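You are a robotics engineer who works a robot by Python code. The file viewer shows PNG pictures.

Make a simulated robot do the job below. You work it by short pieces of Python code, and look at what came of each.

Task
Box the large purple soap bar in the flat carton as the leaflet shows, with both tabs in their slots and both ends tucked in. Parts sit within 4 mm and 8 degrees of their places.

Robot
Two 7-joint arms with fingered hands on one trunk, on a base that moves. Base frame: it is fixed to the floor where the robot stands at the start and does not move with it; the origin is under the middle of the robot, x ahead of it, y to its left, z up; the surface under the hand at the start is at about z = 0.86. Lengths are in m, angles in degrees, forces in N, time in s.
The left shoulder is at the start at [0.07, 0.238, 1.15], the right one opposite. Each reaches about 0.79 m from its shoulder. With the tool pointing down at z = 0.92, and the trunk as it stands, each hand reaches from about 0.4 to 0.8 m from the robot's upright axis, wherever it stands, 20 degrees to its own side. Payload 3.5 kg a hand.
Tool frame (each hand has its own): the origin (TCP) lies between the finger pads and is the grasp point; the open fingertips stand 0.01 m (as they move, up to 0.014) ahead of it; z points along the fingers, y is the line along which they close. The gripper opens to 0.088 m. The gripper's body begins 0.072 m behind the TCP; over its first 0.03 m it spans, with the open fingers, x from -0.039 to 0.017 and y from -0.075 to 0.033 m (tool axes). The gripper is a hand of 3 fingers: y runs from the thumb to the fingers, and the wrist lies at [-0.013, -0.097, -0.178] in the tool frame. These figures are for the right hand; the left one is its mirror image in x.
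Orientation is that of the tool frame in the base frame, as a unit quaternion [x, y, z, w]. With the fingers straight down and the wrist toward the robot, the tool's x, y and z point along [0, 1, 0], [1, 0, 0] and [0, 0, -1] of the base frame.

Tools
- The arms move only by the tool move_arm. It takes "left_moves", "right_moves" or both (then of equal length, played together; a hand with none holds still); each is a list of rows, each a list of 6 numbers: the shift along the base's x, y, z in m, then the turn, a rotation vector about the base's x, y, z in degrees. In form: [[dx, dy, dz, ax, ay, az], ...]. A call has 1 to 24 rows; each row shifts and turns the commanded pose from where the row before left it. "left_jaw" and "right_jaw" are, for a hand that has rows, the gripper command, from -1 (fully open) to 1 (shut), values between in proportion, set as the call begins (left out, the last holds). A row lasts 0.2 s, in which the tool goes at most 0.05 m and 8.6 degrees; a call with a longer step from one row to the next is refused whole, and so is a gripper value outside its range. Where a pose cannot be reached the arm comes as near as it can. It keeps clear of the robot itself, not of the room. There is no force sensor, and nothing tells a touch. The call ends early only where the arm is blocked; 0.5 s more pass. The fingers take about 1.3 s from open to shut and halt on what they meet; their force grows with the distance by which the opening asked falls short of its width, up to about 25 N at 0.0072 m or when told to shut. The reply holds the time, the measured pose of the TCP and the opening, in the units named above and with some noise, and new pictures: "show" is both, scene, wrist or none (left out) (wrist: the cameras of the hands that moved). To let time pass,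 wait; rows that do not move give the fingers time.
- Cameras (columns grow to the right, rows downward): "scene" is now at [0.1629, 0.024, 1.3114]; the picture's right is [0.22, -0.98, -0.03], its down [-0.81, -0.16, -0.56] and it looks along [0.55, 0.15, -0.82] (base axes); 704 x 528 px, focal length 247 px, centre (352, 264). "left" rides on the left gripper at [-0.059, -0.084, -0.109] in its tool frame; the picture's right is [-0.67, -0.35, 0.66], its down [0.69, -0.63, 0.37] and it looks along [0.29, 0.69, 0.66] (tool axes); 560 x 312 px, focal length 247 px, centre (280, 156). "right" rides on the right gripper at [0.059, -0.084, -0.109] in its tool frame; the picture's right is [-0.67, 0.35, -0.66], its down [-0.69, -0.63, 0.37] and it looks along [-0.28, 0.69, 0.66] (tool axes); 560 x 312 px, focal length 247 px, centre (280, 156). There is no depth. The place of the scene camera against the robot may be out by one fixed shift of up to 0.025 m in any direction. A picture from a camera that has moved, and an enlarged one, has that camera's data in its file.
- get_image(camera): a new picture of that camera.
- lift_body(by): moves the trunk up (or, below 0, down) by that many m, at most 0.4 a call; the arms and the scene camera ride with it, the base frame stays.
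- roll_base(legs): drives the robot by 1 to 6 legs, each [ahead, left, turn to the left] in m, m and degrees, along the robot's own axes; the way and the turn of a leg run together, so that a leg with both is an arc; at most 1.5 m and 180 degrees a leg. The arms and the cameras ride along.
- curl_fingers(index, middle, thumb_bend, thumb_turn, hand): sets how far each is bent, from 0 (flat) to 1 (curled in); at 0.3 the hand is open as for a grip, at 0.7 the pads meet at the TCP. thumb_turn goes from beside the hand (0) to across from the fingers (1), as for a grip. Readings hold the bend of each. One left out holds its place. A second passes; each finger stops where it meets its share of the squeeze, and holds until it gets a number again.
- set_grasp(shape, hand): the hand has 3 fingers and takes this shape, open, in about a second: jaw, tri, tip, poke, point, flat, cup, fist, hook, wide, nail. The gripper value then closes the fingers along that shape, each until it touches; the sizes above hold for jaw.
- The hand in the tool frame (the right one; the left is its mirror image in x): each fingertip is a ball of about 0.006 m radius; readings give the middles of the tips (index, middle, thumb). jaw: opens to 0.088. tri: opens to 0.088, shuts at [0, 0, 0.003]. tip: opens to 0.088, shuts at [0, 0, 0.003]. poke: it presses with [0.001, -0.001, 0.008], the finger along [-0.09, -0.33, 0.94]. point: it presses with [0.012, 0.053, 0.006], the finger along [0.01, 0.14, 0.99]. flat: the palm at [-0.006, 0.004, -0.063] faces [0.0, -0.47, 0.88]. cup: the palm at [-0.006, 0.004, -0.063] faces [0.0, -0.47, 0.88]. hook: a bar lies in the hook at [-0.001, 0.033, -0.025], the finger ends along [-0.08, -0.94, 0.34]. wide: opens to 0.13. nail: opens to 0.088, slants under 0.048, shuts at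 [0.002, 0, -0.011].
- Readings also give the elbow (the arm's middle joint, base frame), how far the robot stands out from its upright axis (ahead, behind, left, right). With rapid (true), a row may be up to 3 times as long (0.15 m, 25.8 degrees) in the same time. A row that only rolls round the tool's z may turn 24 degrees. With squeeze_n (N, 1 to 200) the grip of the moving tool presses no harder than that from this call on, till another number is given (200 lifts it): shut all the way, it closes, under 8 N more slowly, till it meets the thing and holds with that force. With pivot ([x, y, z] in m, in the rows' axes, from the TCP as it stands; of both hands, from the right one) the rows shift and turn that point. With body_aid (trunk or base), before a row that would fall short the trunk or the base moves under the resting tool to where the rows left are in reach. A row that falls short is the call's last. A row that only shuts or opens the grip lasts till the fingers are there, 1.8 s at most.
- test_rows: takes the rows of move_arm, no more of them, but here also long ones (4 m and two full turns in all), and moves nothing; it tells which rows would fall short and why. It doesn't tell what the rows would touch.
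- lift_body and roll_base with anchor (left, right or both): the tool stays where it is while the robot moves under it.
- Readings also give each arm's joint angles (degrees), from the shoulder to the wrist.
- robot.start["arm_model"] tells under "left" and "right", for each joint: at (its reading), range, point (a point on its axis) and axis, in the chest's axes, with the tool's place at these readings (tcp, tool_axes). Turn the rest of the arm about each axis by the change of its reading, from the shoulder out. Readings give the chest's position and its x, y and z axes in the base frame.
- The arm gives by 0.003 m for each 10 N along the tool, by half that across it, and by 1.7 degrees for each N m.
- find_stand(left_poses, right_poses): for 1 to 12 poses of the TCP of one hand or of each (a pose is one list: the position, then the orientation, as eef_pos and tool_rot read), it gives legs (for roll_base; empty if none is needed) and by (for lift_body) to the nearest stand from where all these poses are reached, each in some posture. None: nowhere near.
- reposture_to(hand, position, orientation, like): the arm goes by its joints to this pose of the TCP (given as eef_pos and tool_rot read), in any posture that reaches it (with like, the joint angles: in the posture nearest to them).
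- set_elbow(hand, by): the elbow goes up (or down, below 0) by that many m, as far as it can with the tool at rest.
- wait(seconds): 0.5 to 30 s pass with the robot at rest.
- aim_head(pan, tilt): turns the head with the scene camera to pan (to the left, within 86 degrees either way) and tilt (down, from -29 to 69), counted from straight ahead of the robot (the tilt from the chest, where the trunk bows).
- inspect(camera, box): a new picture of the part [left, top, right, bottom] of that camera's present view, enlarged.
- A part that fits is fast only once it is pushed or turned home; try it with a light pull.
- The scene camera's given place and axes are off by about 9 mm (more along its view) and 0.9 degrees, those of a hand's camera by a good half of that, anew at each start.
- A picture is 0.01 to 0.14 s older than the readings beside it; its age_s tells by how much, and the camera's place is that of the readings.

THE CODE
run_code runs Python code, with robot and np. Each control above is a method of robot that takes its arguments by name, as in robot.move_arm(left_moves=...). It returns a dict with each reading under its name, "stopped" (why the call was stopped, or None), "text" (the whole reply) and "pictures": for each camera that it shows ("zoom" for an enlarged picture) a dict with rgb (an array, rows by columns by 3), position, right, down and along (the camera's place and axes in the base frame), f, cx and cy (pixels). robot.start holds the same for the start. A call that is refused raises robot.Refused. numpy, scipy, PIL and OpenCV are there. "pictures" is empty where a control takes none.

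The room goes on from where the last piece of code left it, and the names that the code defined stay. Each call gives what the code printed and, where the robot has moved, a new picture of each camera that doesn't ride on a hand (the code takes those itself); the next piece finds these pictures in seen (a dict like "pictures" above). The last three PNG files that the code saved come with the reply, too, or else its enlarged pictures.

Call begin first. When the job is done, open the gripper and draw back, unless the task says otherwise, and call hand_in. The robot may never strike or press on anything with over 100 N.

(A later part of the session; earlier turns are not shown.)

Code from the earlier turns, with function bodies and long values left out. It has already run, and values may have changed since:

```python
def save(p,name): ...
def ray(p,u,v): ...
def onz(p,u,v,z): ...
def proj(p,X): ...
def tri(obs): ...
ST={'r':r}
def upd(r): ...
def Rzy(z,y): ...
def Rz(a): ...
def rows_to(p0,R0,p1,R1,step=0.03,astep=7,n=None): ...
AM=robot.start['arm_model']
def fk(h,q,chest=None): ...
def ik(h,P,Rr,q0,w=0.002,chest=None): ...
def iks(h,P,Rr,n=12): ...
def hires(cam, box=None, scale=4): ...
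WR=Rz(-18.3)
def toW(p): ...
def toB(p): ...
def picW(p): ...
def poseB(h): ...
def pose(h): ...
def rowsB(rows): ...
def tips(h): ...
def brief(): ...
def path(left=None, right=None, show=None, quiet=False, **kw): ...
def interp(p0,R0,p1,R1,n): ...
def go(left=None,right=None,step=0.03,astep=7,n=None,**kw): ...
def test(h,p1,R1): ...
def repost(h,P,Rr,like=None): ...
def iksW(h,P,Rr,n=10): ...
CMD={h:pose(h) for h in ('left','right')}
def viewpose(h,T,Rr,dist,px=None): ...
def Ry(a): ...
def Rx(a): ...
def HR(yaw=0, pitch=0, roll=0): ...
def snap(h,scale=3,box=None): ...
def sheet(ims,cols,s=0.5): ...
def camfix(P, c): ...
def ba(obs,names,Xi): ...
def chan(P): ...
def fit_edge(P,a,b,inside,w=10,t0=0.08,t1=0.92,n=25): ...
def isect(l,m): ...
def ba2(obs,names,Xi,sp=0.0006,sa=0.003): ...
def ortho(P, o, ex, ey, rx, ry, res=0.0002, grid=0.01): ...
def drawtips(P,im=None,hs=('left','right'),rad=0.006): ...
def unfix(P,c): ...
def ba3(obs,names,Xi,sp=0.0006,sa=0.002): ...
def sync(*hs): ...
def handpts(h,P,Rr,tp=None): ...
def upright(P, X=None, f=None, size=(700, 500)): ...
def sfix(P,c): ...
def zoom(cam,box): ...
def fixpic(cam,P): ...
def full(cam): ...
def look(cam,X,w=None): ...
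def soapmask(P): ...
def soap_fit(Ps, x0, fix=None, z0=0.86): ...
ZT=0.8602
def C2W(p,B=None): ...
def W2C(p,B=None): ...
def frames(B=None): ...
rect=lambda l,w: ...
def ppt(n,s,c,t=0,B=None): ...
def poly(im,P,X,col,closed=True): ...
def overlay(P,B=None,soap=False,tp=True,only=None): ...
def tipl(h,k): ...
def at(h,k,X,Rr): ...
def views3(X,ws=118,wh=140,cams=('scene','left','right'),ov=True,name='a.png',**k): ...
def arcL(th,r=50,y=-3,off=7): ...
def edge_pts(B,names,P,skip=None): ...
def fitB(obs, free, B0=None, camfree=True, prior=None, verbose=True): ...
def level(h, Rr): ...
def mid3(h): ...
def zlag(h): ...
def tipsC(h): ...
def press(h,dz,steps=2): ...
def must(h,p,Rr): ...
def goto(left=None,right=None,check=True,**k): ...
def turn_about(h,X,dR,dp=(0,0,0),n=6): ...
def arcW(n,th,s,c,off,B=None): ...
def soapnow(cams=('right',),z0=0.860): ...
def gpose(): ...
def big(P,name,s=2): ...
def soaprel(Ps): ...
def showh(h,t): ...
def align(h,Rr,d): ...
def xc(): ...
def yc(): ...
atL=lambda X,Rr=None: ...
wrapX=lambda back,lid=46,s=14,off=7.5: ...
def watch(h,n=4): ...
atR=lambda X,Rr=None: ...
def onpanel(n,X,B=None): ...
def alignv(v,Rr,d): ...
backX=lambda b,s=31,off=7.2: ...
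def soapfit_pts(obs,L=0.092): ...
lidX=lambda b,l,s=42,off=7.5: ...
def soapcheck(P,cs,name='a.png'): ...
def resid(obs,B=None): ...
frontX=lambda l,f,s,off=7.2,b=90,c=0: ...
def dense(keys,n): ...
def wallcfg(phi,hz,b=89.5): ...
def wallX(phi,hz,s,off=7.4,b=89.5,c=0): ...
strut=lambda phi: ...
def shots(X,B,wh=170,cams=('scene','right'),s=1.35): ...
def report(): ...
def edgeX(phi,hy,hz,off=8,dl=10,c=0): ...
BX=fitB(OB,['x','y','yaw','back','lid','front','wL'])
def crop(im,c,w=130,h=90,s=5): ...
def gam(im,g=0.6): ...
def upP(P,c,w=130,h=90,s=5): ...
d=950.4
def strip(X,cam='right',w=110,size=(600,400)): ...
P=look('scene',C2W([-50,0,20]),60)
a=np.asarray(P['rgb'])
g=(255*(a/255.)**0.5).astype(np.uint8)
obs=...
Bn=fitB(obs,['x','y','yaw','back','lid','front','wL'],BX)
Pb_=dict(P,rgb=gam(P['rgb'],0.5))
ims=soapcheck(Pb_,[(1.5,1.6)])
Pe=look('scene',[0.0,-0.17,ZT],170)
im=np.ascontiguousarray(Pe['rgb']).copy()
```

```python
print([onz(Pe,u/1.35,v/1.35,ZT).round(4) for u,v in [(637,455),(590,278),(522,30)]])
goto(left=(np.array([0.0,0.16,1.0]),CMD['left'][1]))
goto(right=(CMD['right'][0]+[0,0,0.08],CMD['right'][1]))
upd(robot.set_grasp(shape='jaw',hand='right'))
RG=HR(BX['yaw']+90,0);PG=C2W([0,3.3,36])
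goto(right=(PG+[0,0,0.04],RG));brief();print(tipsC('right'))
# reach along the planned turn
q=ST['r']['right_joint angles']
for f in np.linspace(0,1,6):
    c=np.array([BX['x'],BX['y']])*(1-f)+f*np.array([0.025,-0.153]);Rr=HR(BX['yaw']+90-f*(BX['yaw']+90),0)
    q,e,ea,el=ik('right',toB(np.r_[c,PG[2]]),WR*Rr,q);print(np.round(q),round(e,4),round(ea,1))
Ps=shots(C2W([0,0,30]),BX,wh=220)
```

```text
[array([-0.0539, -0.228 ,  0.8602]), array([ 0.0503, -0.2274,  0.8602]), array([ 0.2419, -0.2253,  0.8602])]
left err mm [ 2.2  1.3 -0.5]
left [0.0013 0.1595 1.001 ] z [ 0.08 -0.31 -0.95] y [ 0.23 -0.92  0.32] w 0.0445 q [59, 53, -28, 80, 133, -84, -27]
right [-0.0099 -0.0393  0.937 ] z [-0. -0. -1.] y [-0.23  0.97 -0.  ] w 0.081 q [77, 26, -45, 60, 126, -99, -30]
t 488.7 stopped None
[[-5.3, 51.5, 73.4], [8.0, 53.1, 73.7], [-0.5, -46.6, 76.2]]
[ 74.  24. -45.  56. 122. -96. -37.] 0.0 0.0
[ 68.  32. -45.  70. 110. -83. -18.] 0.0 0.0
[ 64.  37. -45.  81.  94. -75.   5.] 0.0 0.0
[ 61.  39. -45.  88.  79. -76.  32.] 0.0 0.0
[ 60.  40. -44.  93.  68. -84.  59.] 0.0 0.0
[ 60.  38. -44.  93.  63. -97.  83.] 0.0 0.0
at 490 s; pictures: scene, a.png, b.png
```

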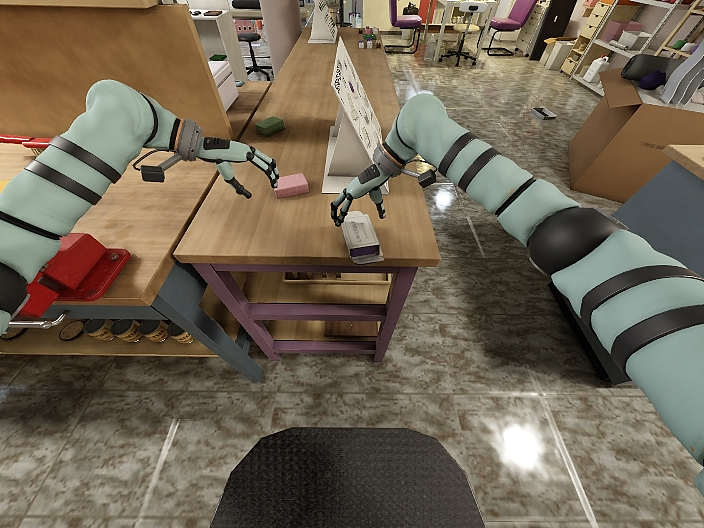

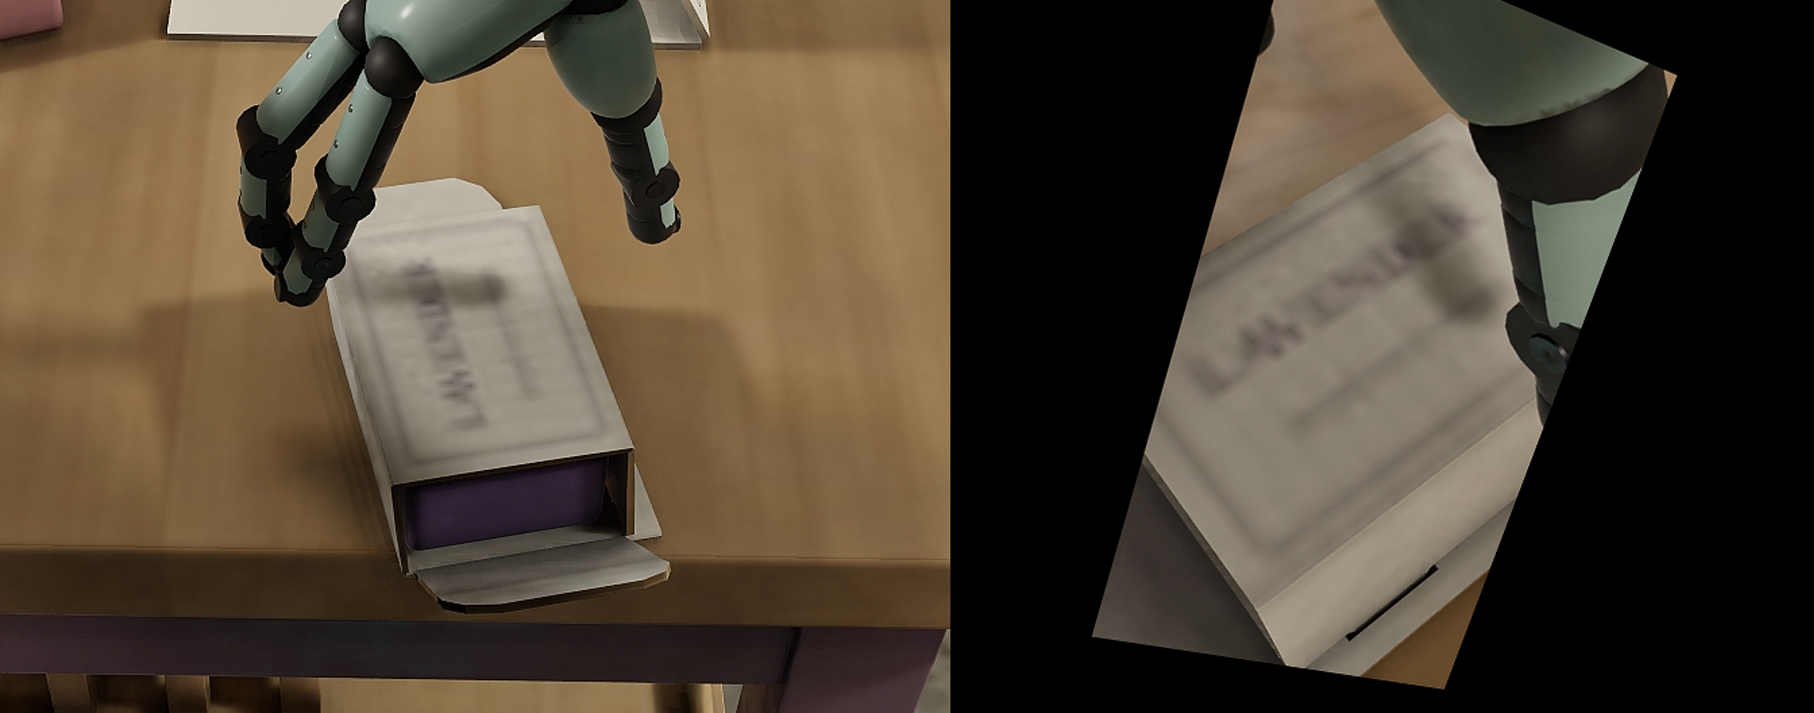

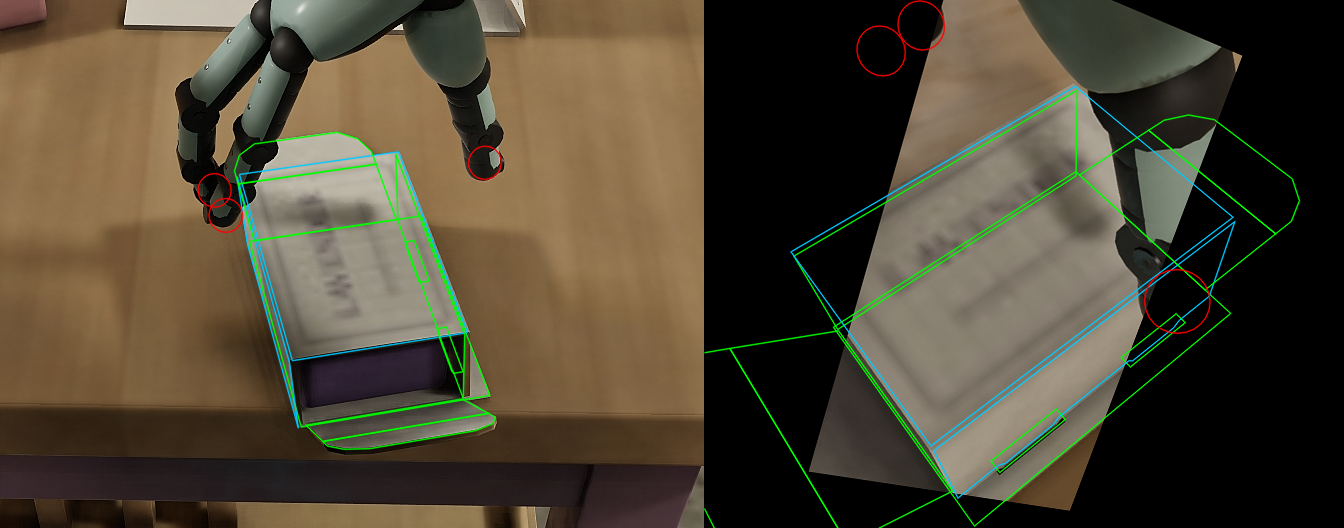

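```python
goto(right=(C2W([0,3.8,36.5]),RG),step=0.008);print(tipsC('right'))
r=go(right=(None,None),n=1,right_jaw=1.0,squeeze_n=6)
r=go(right=(None,None),n=8)
brief();print(tipsC('right'))
Ps=shots(C2W([0,0,30]),BX,wh=220)
```

```text
[[-5.5, 51.6, 33.7], [7.8, 53.1, 34.0], [-1.5, -46.6, 35.9]]
left [0.0012 0.1594 1.001 ] z [ 0.08 -0.31 -0.95] y [ 0.23 -0.92  0.32] w 0.0445 q [59, 53, -28, 80, 133, -84, -27]
right [-0.0105 -0.0392  0.8971] z [ 0.  0. -1.] y [-0.22  0.98  0.  ] w 0.0656 q [73, 25, -45, 59, 122, -95, -35]
t 498.7 stopped None
[[-6.1, 48.1, 32.9], [7.8, 44.3, 34.6], [-2.4, -31.8, 34.8]]
at 499 s; pictures: scene, a.png, b.png
```

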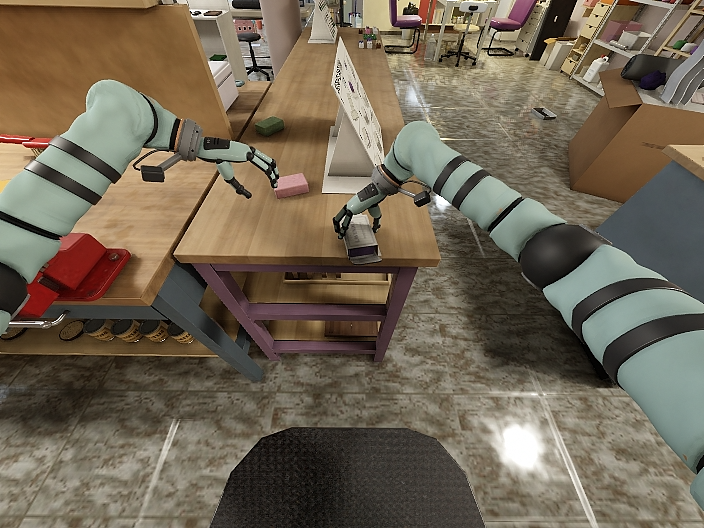

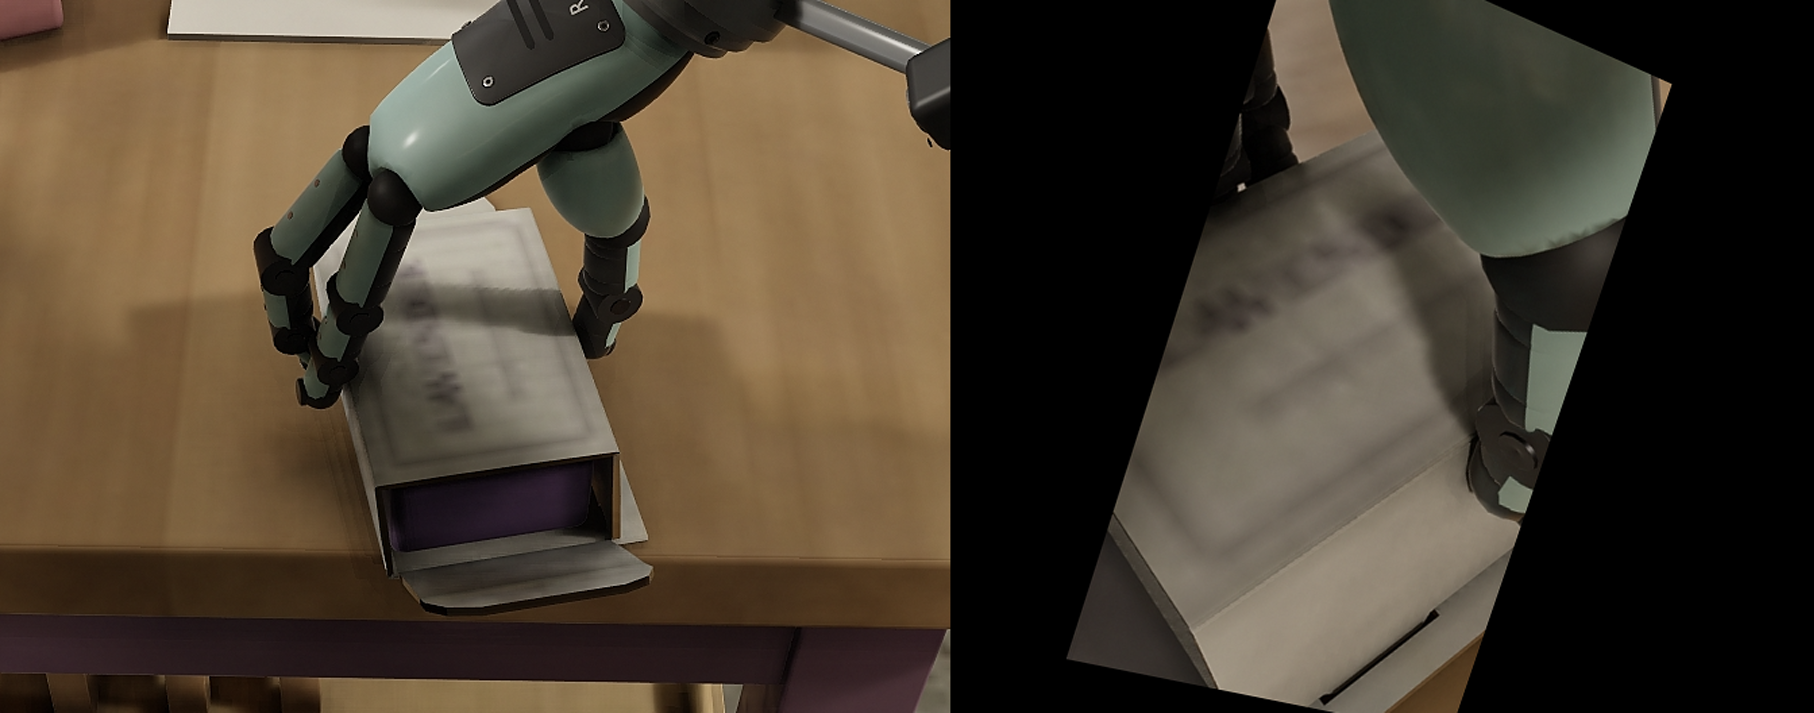

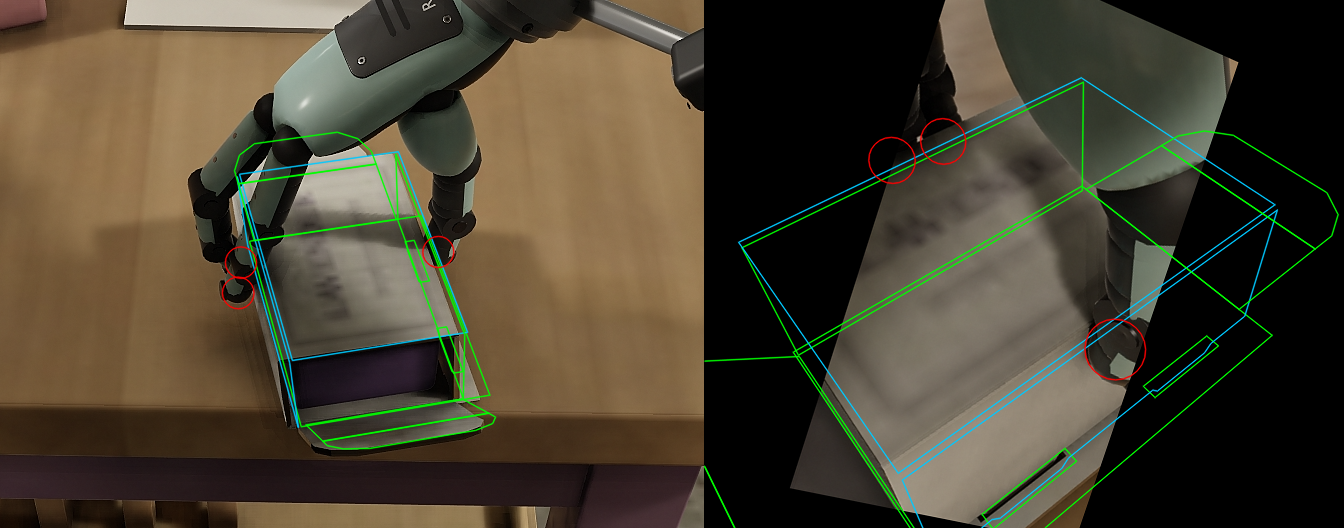

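```python
BX.update(x=-0.0097,y=-0.0387)
sync('right');G0=CMD['right'];B0_=dict(BX)
def slide(B1,h='right',G=None,B0=None,dz=-0.001,ast=2.5,st=0.004):
    # move the box (held by h) from BX to B1 in the table plane
    B0=dict(BX);p0,R0=CMD[h];c0=np.array([B0['x'],B0['y'],0]);c1=np.array([B1['x'],B1['y'],0]);dy=B1['yaw']-B0['yaw']
    n=int(max(abs(dy)/ast,np.linalg.norm(c1-c0)/st,3));wp=[]
    for i in range(1,n+1):
        f=i/n;Q=Rz(dy*f);wp.append((c0+(c1-c0)*f+Q.apply(p0-c0)+[0,0,dz*min(1,3*f)],Q*R0))
    r=path(**{h:wp});BX.update(x=B1['x'],y=B1['y'],yaw=B1['yaw']);return r
slide(dict(x=0.010,y=-0.07,yaw=-20))
brief();print(tipsC('right'),zlag('right'))
Ps=shots(C2W([0,0,30]),BX,wh=220)
```

```text
right err mm [1.6 1.2 1.3] deg 0.2
left [0.001  0.1593 1.0011] z [ 0.08 -0.31 -0.95] y [ 0.23 -0.92  0.32] w 0.0445 q [59, 52, -28, 80, 133, -84, -27]
right [ 0.0106 -0.0687  0.8974] z [ 0.  0. -1.] y [0.35 0.94 0.  ] w 0.0657 q [68, 34, -47, 76, 101, -76, -5]
t 501.8 stopped None
[[-5.1, 45.7, 33.1], [8.8, 42.0, 34.8], [-0.2, -33.8, 34.7]] [1.6 1.2 1.3]
at 502 s; pictures: scene, a.png, b.png
```

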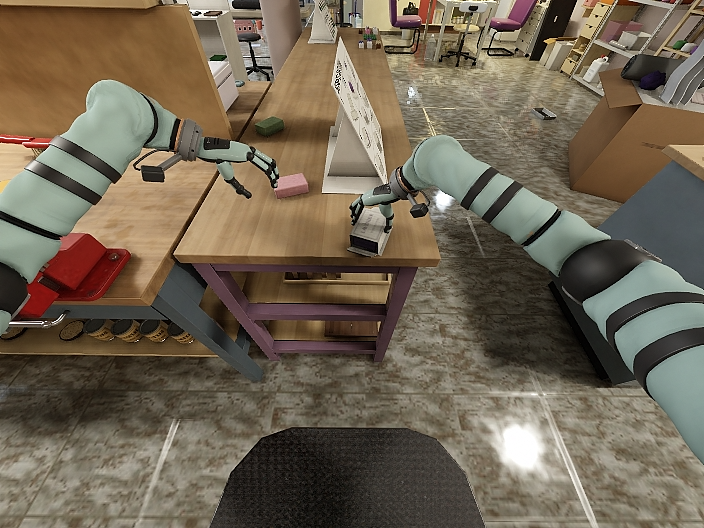

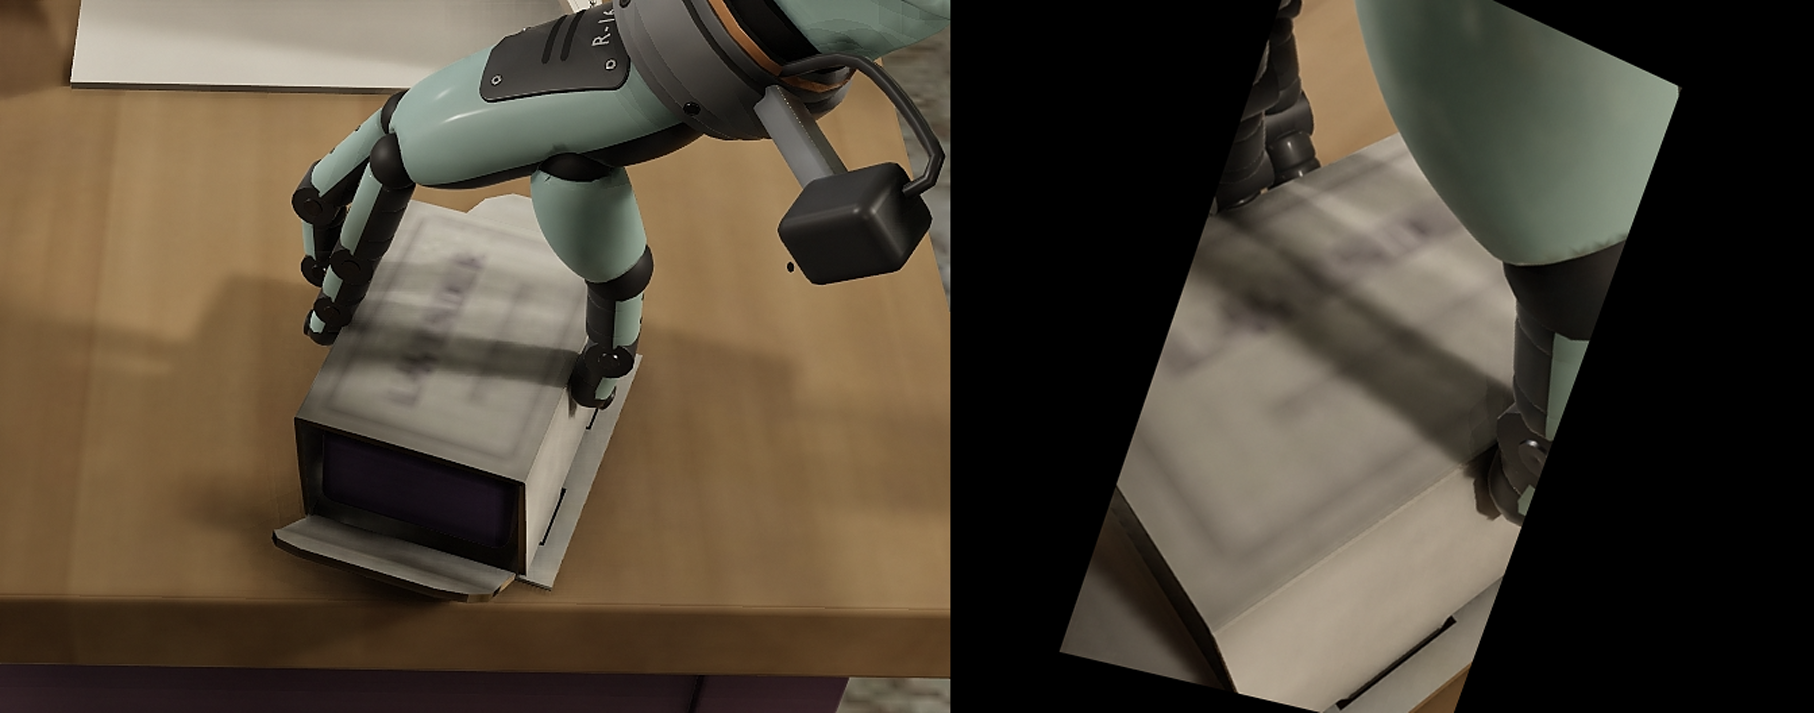

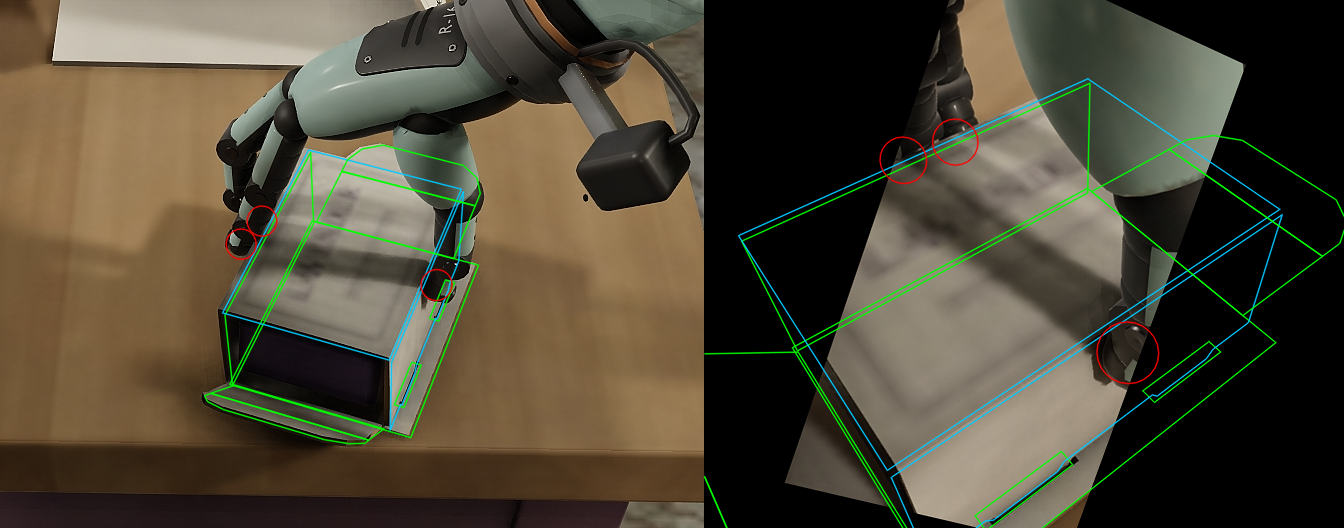

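```python
slide(dict(x=0.025,y=-0.152,yaw=-91),dz=0)
brief();print(tipsC('right'),zlag('right'))
Ps=shots(C2W([10,0,20]),BX,wh=220)
```

```text
right err mm [0.4 1.5 2.7] deg 0.3
left [0.0023 0.1613 1.    ] z [ 0.08 -0.31 -0.95] y [ 0.23 -0.92  0.32] w 0.0445 q [59, 53, -28, 80, 133, -84, -27]
right [ 0.0251 -0.1496  0.8988] z [ 0.  0. -1.] y [ 1.   -0.02  0.  ] w 0.0656 q [66, 42, -53, 94, 66, -94, 90]
t 508.5 stopped None
[[-7.3, 44.2, 35.0], [5.8, 41.1, 36.3], [-3.2, -35.7, 36.7]] [0.4 1.5 2.7]
at 509 s; pictures: scene, a.png, b.png
```

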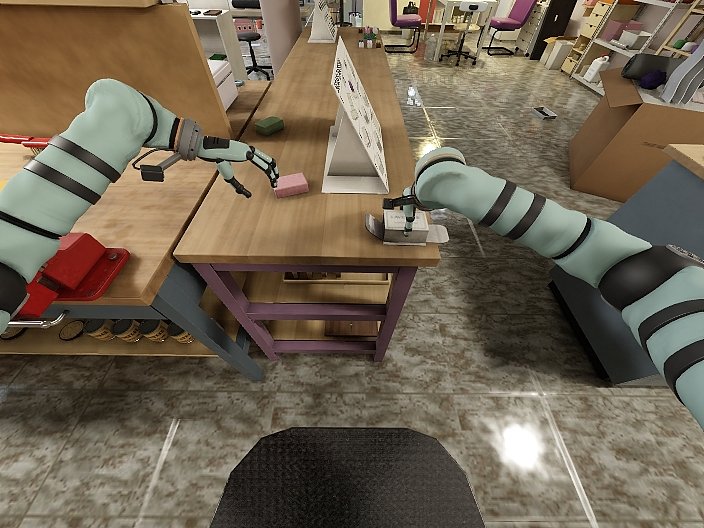

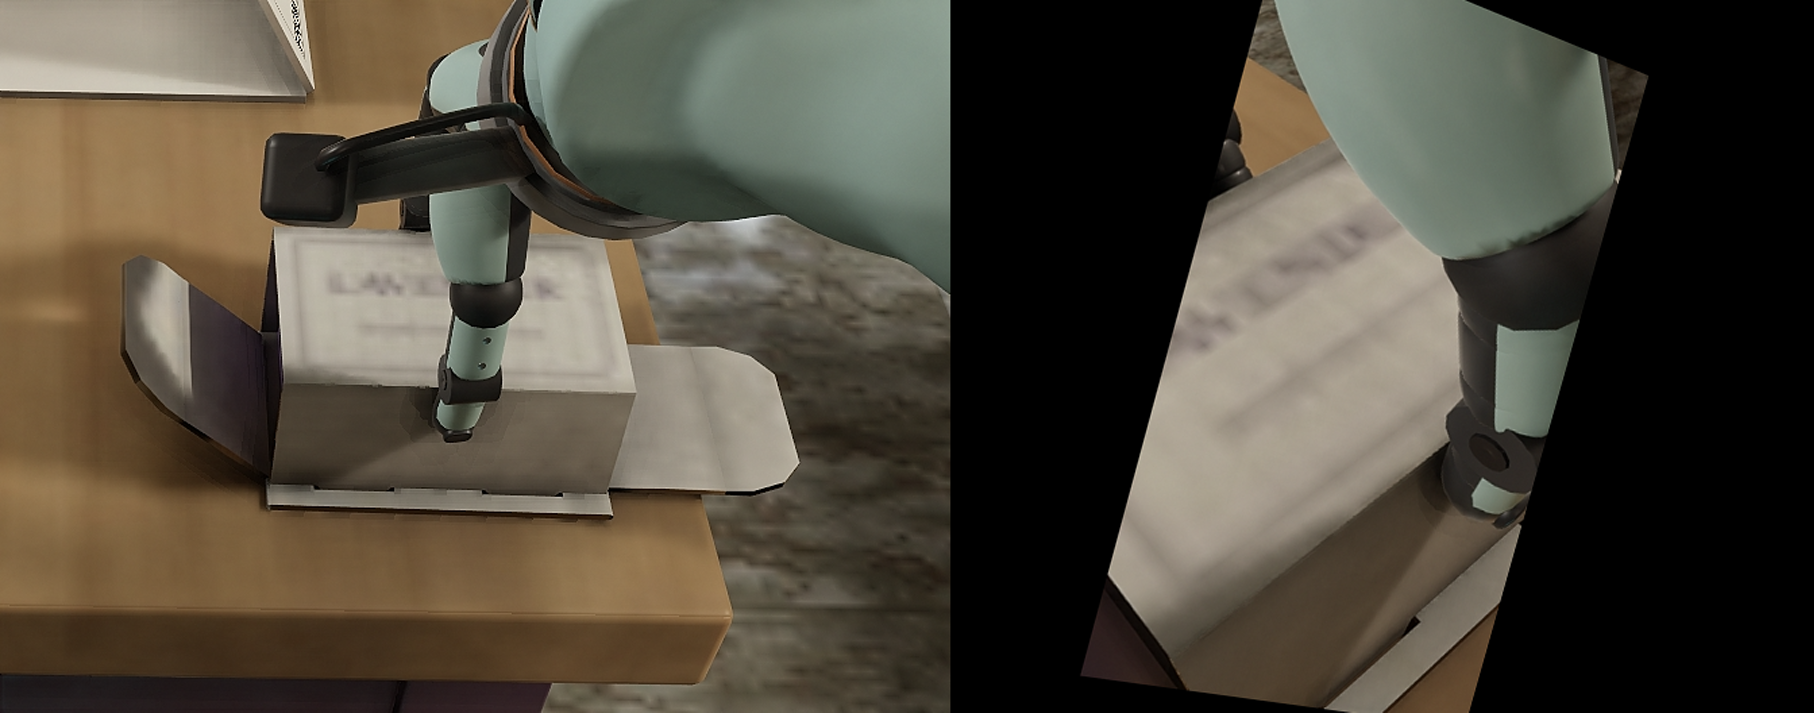

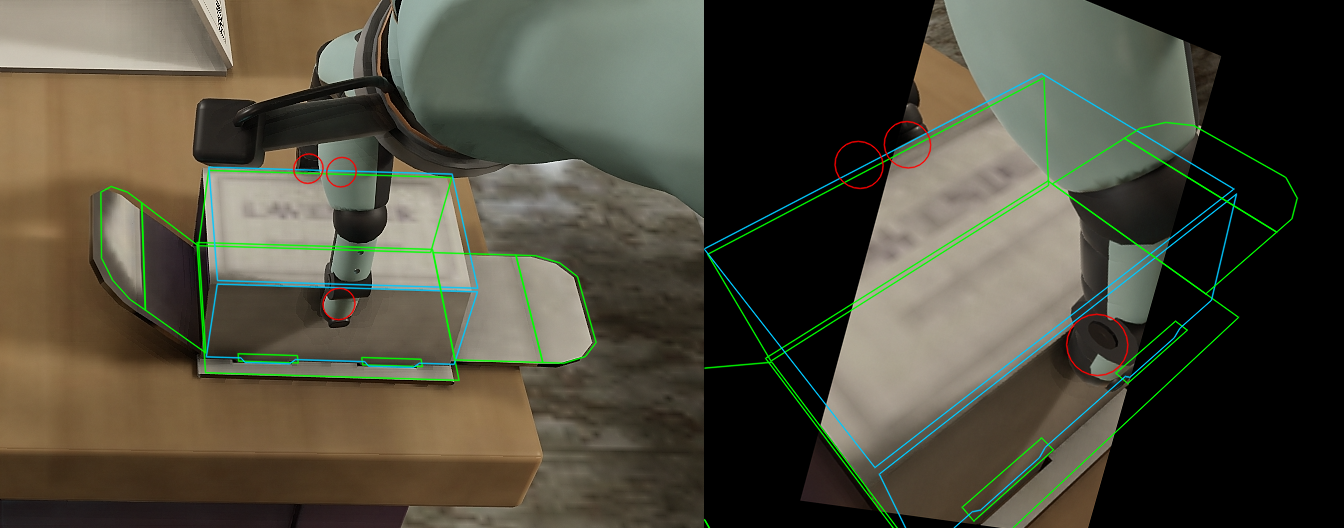

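```python
slide(dict(x=0.025,y=-0.156,yaw=-90),dz=-0.002)
print(tipsC('right'),zlag('right'))
go(right=(None,None),n=6,right_jaw=-1.0,quiet=True)
go(right=(CMD['right'][0]+[0,0,0.05],None),step=0.01)
goto(right=(np.array([0.02,-0.30,0.97]),HR(60,10)))
Ps=shots(C2W([10,0,20]),BX,wh=220)
```

```text
right err mm [0.3 2.5 2.8] deg 0.3
[[-8.0, 44.1, 33.2], [5.2, 40.9, 34.5], [-5.7, -35.9, 34.8]] [0.3 2.5 2.8]
right err mm [0.4 2.  1. ] deg 0.3
at 521 s; pictures: scene, a.png, b.png
```

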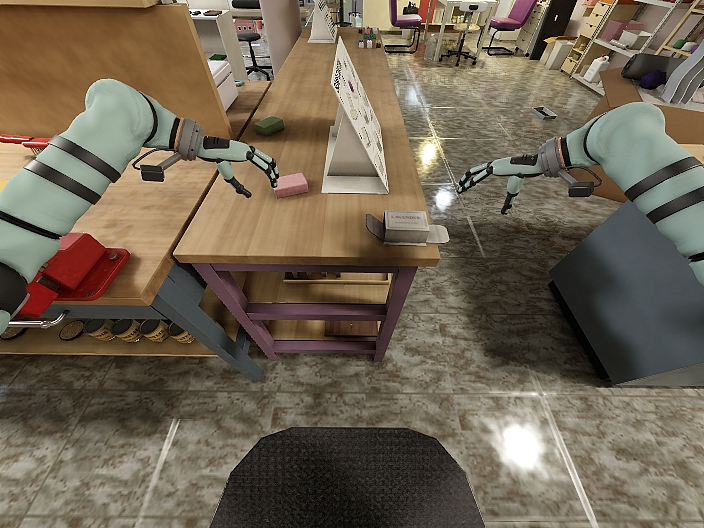

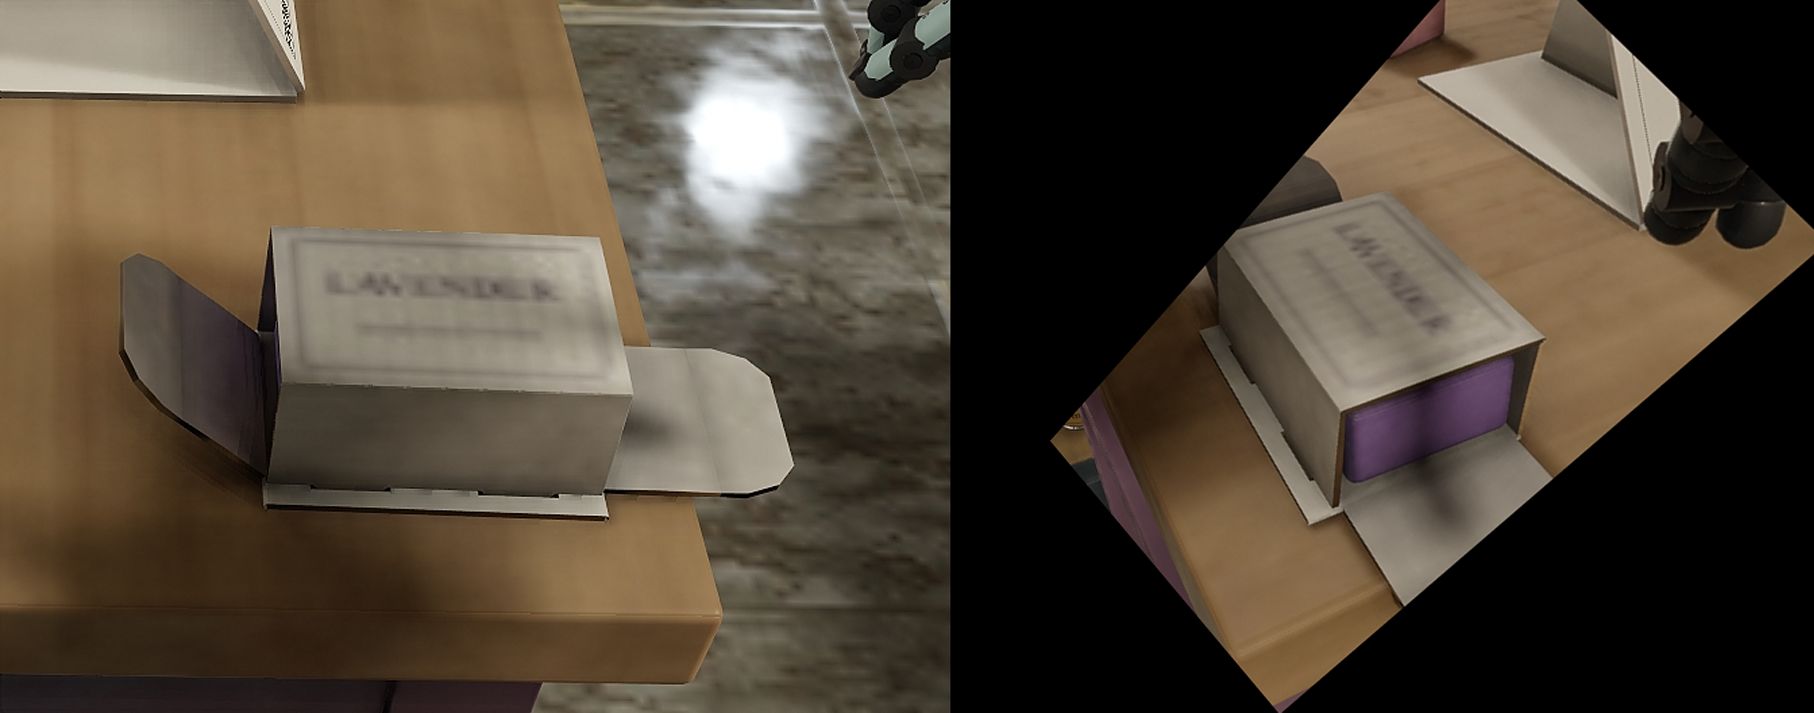

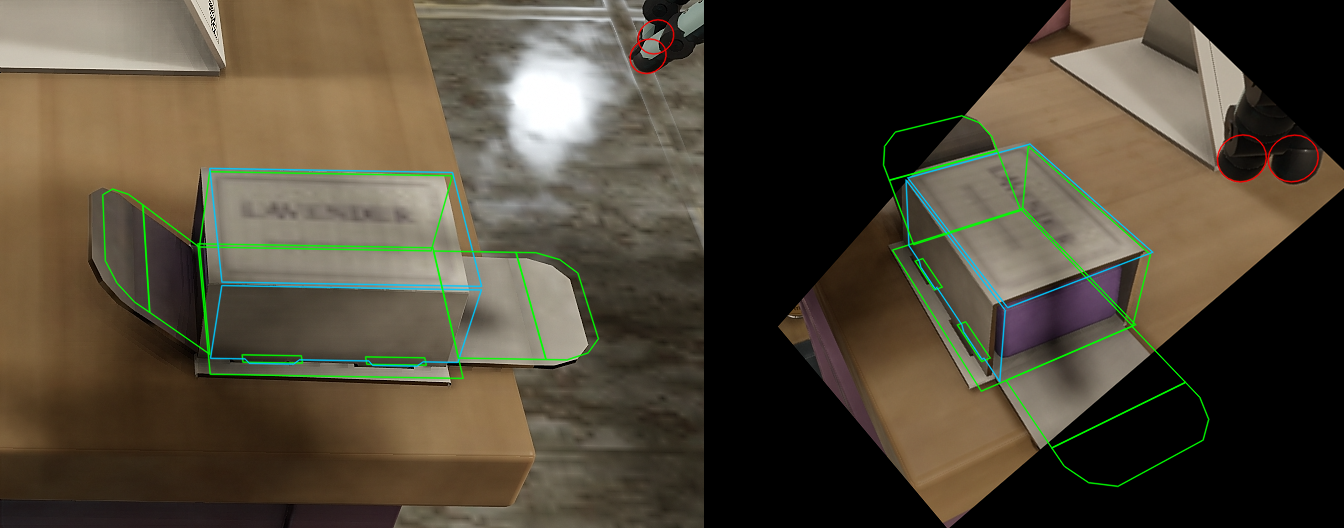

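```python
obs=[(Ps['scene'],1.35,[('lid',-1,-50,-1,272,228),('lid',-1,50,-1,599,238),('lid',66.7,-50,-1,283,382),('lid',66.7,50,-1,632,395),('base',-42,-50.7,1,264,505),('base',-42,50.7,1,607,516),('tR',24,-19,1,793,465),('tR',24,19,1,768,376),('tL',24,-19,1,124,347),('tL',24,19,1,125,261)]),
 (Ps['right'],1.35,[('lid',66.7,50,-1,1341-d,409),('lid',-1,50,-1,1545-d,339),('lid',-1,-50,-1,1389-d,191),('lid',66.7,-50,-1,1222-d,239),('base',-42,50.7,1,1311-d,523),('base',-42,-50.7,1,1200-d,331),('front',38,50,-1,1333-d,506)])]
Bn=fitB(obs,['x','y','yaw','back','lid','front','wL'],BX)
BX.update(Bn)
big(np.hstack([overlay(Ps[c],Bn) for c in Ps]),'b.png',1.35)
print([W2C(onz(Ps['scene'],u/1.35,v/1.35,ZT)).round(1) for u,v in [(694,502),(650,342)]])
```

```text
{'x': 0.0241, 'y': -0.1518, 'yaw': -91.4, 'back': 85.3, 'lid': 94.6, 'front': 84.4, 'wR': 0.0, 'tR': 0.0, 'wL': 41.8, 'tL': -0.7} cam [ 0.  -0.3  0.3 -0.   0.3  0.5] rms 1.06 max 3.1
[array([ 78. , -33.7,   0. ]), array([75.6, 34.6,  0. ])]
at 521 s; pictures: b.png
```

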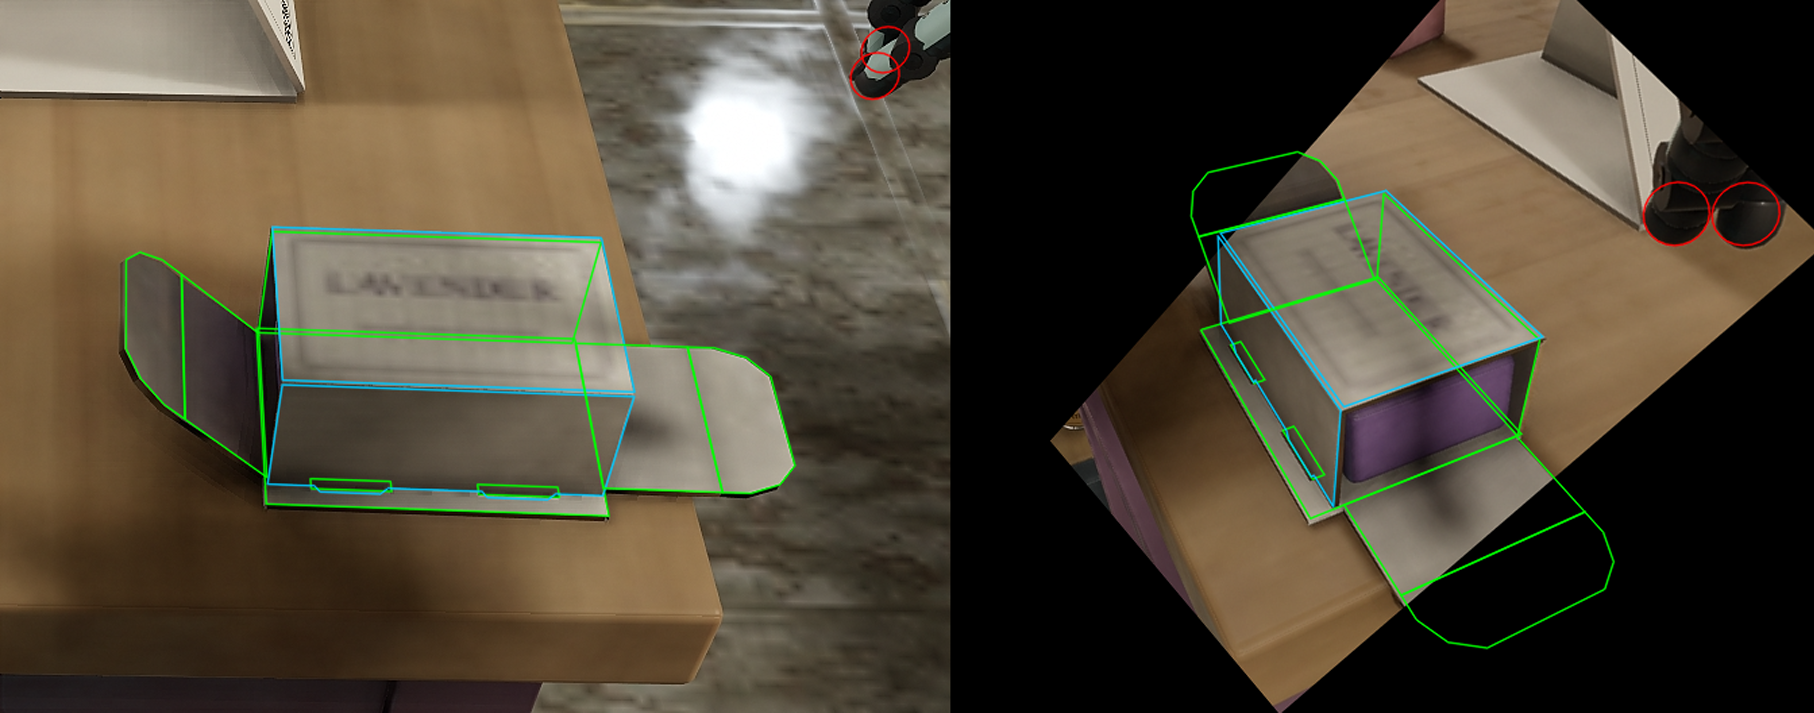

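```python
F_=full('scene')
print('desk floor',[onz(F_,u,v,0).round(2) for u,v in [(550,280),(612,385),(700,385)]])
print('desk top',[[onz(F_,u,v,z).round(2) for u,v in [(662,148),(704,185)]] for z in (0.72,0.8,0.9)])
print(ST['r']['stands out'],ST['r']['robot x, y, heading'],toW(ST['r']['right_elbow']),toW(ST['r']['left_elbow']))
upd(robot.set_grasp(shape='point',hand='left'));upd(robot.set_grasp(shape='point',hand='right'))
print(ST['r']['left_fingertips'],ST['r']['right_fingertips'])
def E(x,z,y=0,sg=1): return C2W([sg*(50.7+x),y,z])
for hd,pt in [(-20,20),(0,20),(-10,10)]:
    t=at('left',0,E(14,7.7,-23),HR(hd,pt));q,e,ea,el=ik('left',toB(t[0]),WR*t[1],ST['r']['left_joint angles']);print('L',hd,pt,np.round(q),round(e,4),toW(el).round(2));showh('left',t)
for hd,pt in [(60,45),(75,45),(45,45),(88,45)]:
    t=at('right',0,E(52,-8,-12),HR(hd,pt));q,e,ea,el=ik('right',toB(t[0]),WR*t[1],ST['r']['right_joint angles']);print('R',hd,pt,np.round(q),round(e,4),toW(el).round(2));showh('right',t)
```

```text
desk floor [array([ 0.47, -1.29,  0.  ]), array([-0.14, -1.3 ,  0.  ]), array([-0.13, -1.74,  0.  ])]
desk top [[array([ 0.75, -1.48,  0.72]), array([ 0.46, -1.43,  0.72])], [array([ 0.59, -1.28,  0.8 ]), array([ 0.34, -1.24,  0.8 ])], [array([ 0.39, -1.03,  0.9 ]), array([ 0.19, -1.  ,  0.9 ])]]
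[0.634, 0.258, 0.501, 0.534] [-0.0881, 0.3147, -17.7] [-0.3073 -0.4817  1.0747] [-0.2852  0.4025  1.061 ]
[[-0.0125, 0.0532, -0.0002], [0.0083, -0.0057, -0.0477], [-0.0149, 0.0248, -0.0227]] [[0.0106, 0.0548, -0.0007], [-0.0083, -0.0058, -0.0469], [0.019, 0.0332, -0.0197]]
L -20 20 [ 53.  -4. -50.  77.  11. -77.  74.] 0.0 [-0.3   0.13  0.94]
{'idx': [65.0, -23.0, 8.0], 'mid': [22.0, -85.0, 32.0], 'thb': [56.0, -57.0, 19.0], 'cam': [56.0, -195.0, 63.0], 'wrist': [-24.0, -206.0, 124.0], 'b1': [-32.0, -150.0, 48.0], 'b2': [20.0, -168.0, 48.0]}
L 0 20 [ 65. -11. -61.  64.  19. -98. 109.] 0.0 [-0.29  0.08  0.98]
{'idx': [65.0, -23.0, 8.0], 'mid': [45.0, -95.0, 32.0], 'thb': [68.0, -57.0, 19.0], 'cam': [115.0, -188.0, 63.0], 'wrist': [44.0, -225.0, 124.0], 'b1': [16.0, -176.0, 48.0], 'b2': [72.0, -174.0, 48.0]}
L -10 10 [ 64.  -7. -54.  70.  30. -94.  91.] 0.0 [-0.28  0.11  0.98]
{'idx': [65.0, -23.0, 8.0], 'mid': [34.0, -85.0, 44.0], 'thb': [63.0, -55.0, 25.0], 'cam': [88.0, -182.0, 91.0], 'wrist': [13.0, -196.0, 157.0], 'b1': [-7.0, -155.0, 74.0], 'b2': [48.0, -164.0, 74.0]}
R 60 45 [ 30.  34.  -1.  58. 140. -79. -71.] 0.0 [-0.36 -0.42  0.93]
{'idx': [103.0, -12.0, -8.0], 'mid': [178.0, -32.0, -18.0], 'thb': [124.0, -33.0, -10.0], 'cam': [233.0, -139.0, -29.0], 'wrist': [319.0, -102.0, 10.0], 'b1': [262.0, -43.0, -36.0], 'b2': [235.0, -91.0, -36.0]}
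R 75 45 [  56.   33.   -4.   13.  151. -113.  -77.] 0.0005 [-0.26 -0.38  1.  ]
{'idx': [103.0, -12.0, -8.0], 'mid': [181.0, -12.0, -18.0], 'thb': [129.0, -27.0, -10.0], 'cam': [261.0, -100.0, -29.0], 'wrist': [334.0, -44.0, 10.0], 'b1': [265.0, -1.0, -36.0], 'b2': [252.0, -55.0, -36.0]}
R 45 45 [ 18.  30.   2.  78. 123. -55. -67.] 0.0 [-0.42 -0.41  0.89]
{'idx': [103.0, -12.0, -8.0], 'mid': [170.0, -50.0, -18.0], 'thb': [118.0, -38.0, -10.0], 'cam': [196.0, -167.0, -29.0], 'wrist': [287.0, -155.0, 10.0], 'b1': [249.0, -83.0, -36.0], 'b2': [210.0, -123.0, -36.0]}
R 88 45 [  59.   34.  -21.   11.  163. -118.  -76.] 0.0223 [-0.25 -0.37  1.02]
{'idx': [103.0, -12.0, -8.0], 'mid': [178.0, 6.0, -18.0], 'thb': [132.0, -21.0, -10.0], 'cam': [277.0, -62.0, -29.0], 'wrist': [336.0, 9.0, 10.0], 'b1': [258.0, 36.0, -36.0], 'b2': [258.0, -20.0, -36.0]}
at 524 s; pictures: scene
```

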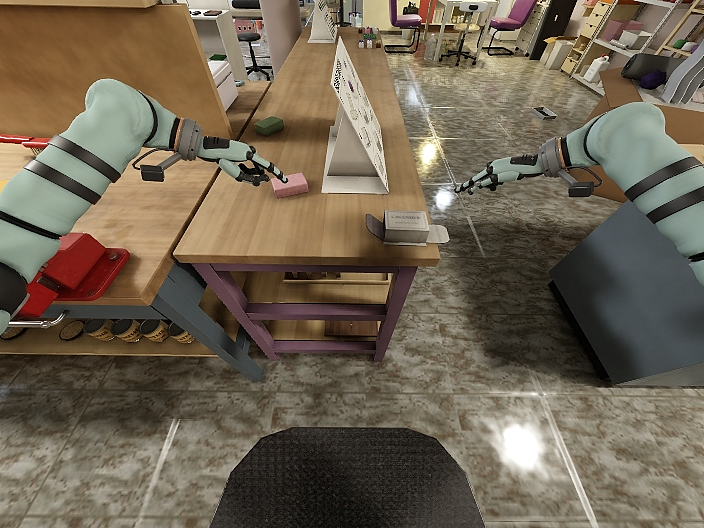

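```python
r=upd(robot.roll_base(legs=[[0,-0.14,0]]));sync();brief();print(r['robot x, y, heading'])
Ps=shots(C2W([10,0,20]),BX,cams=('scene',))
```

```text
left [0.0015 0.0156 1.0002] z [ 0.08 -0.31 -0.95] y [ 0.23 -0.92  0.32] w 0.0 q [59, 53, -28, 80, 133, -84, -27]
right [ 0.0215 -0.4426  0.97  ] z [ 0.08  0.14 -0.99] y [0.5  0.85 0.17] w 0.0 q [54, 61, -28, 79, 123, -80, -20]
t 525.8 stopped None
[-0.1366, 0.1799, -17.5]
at 526 s; pictures: scene, a.png, b.png
```

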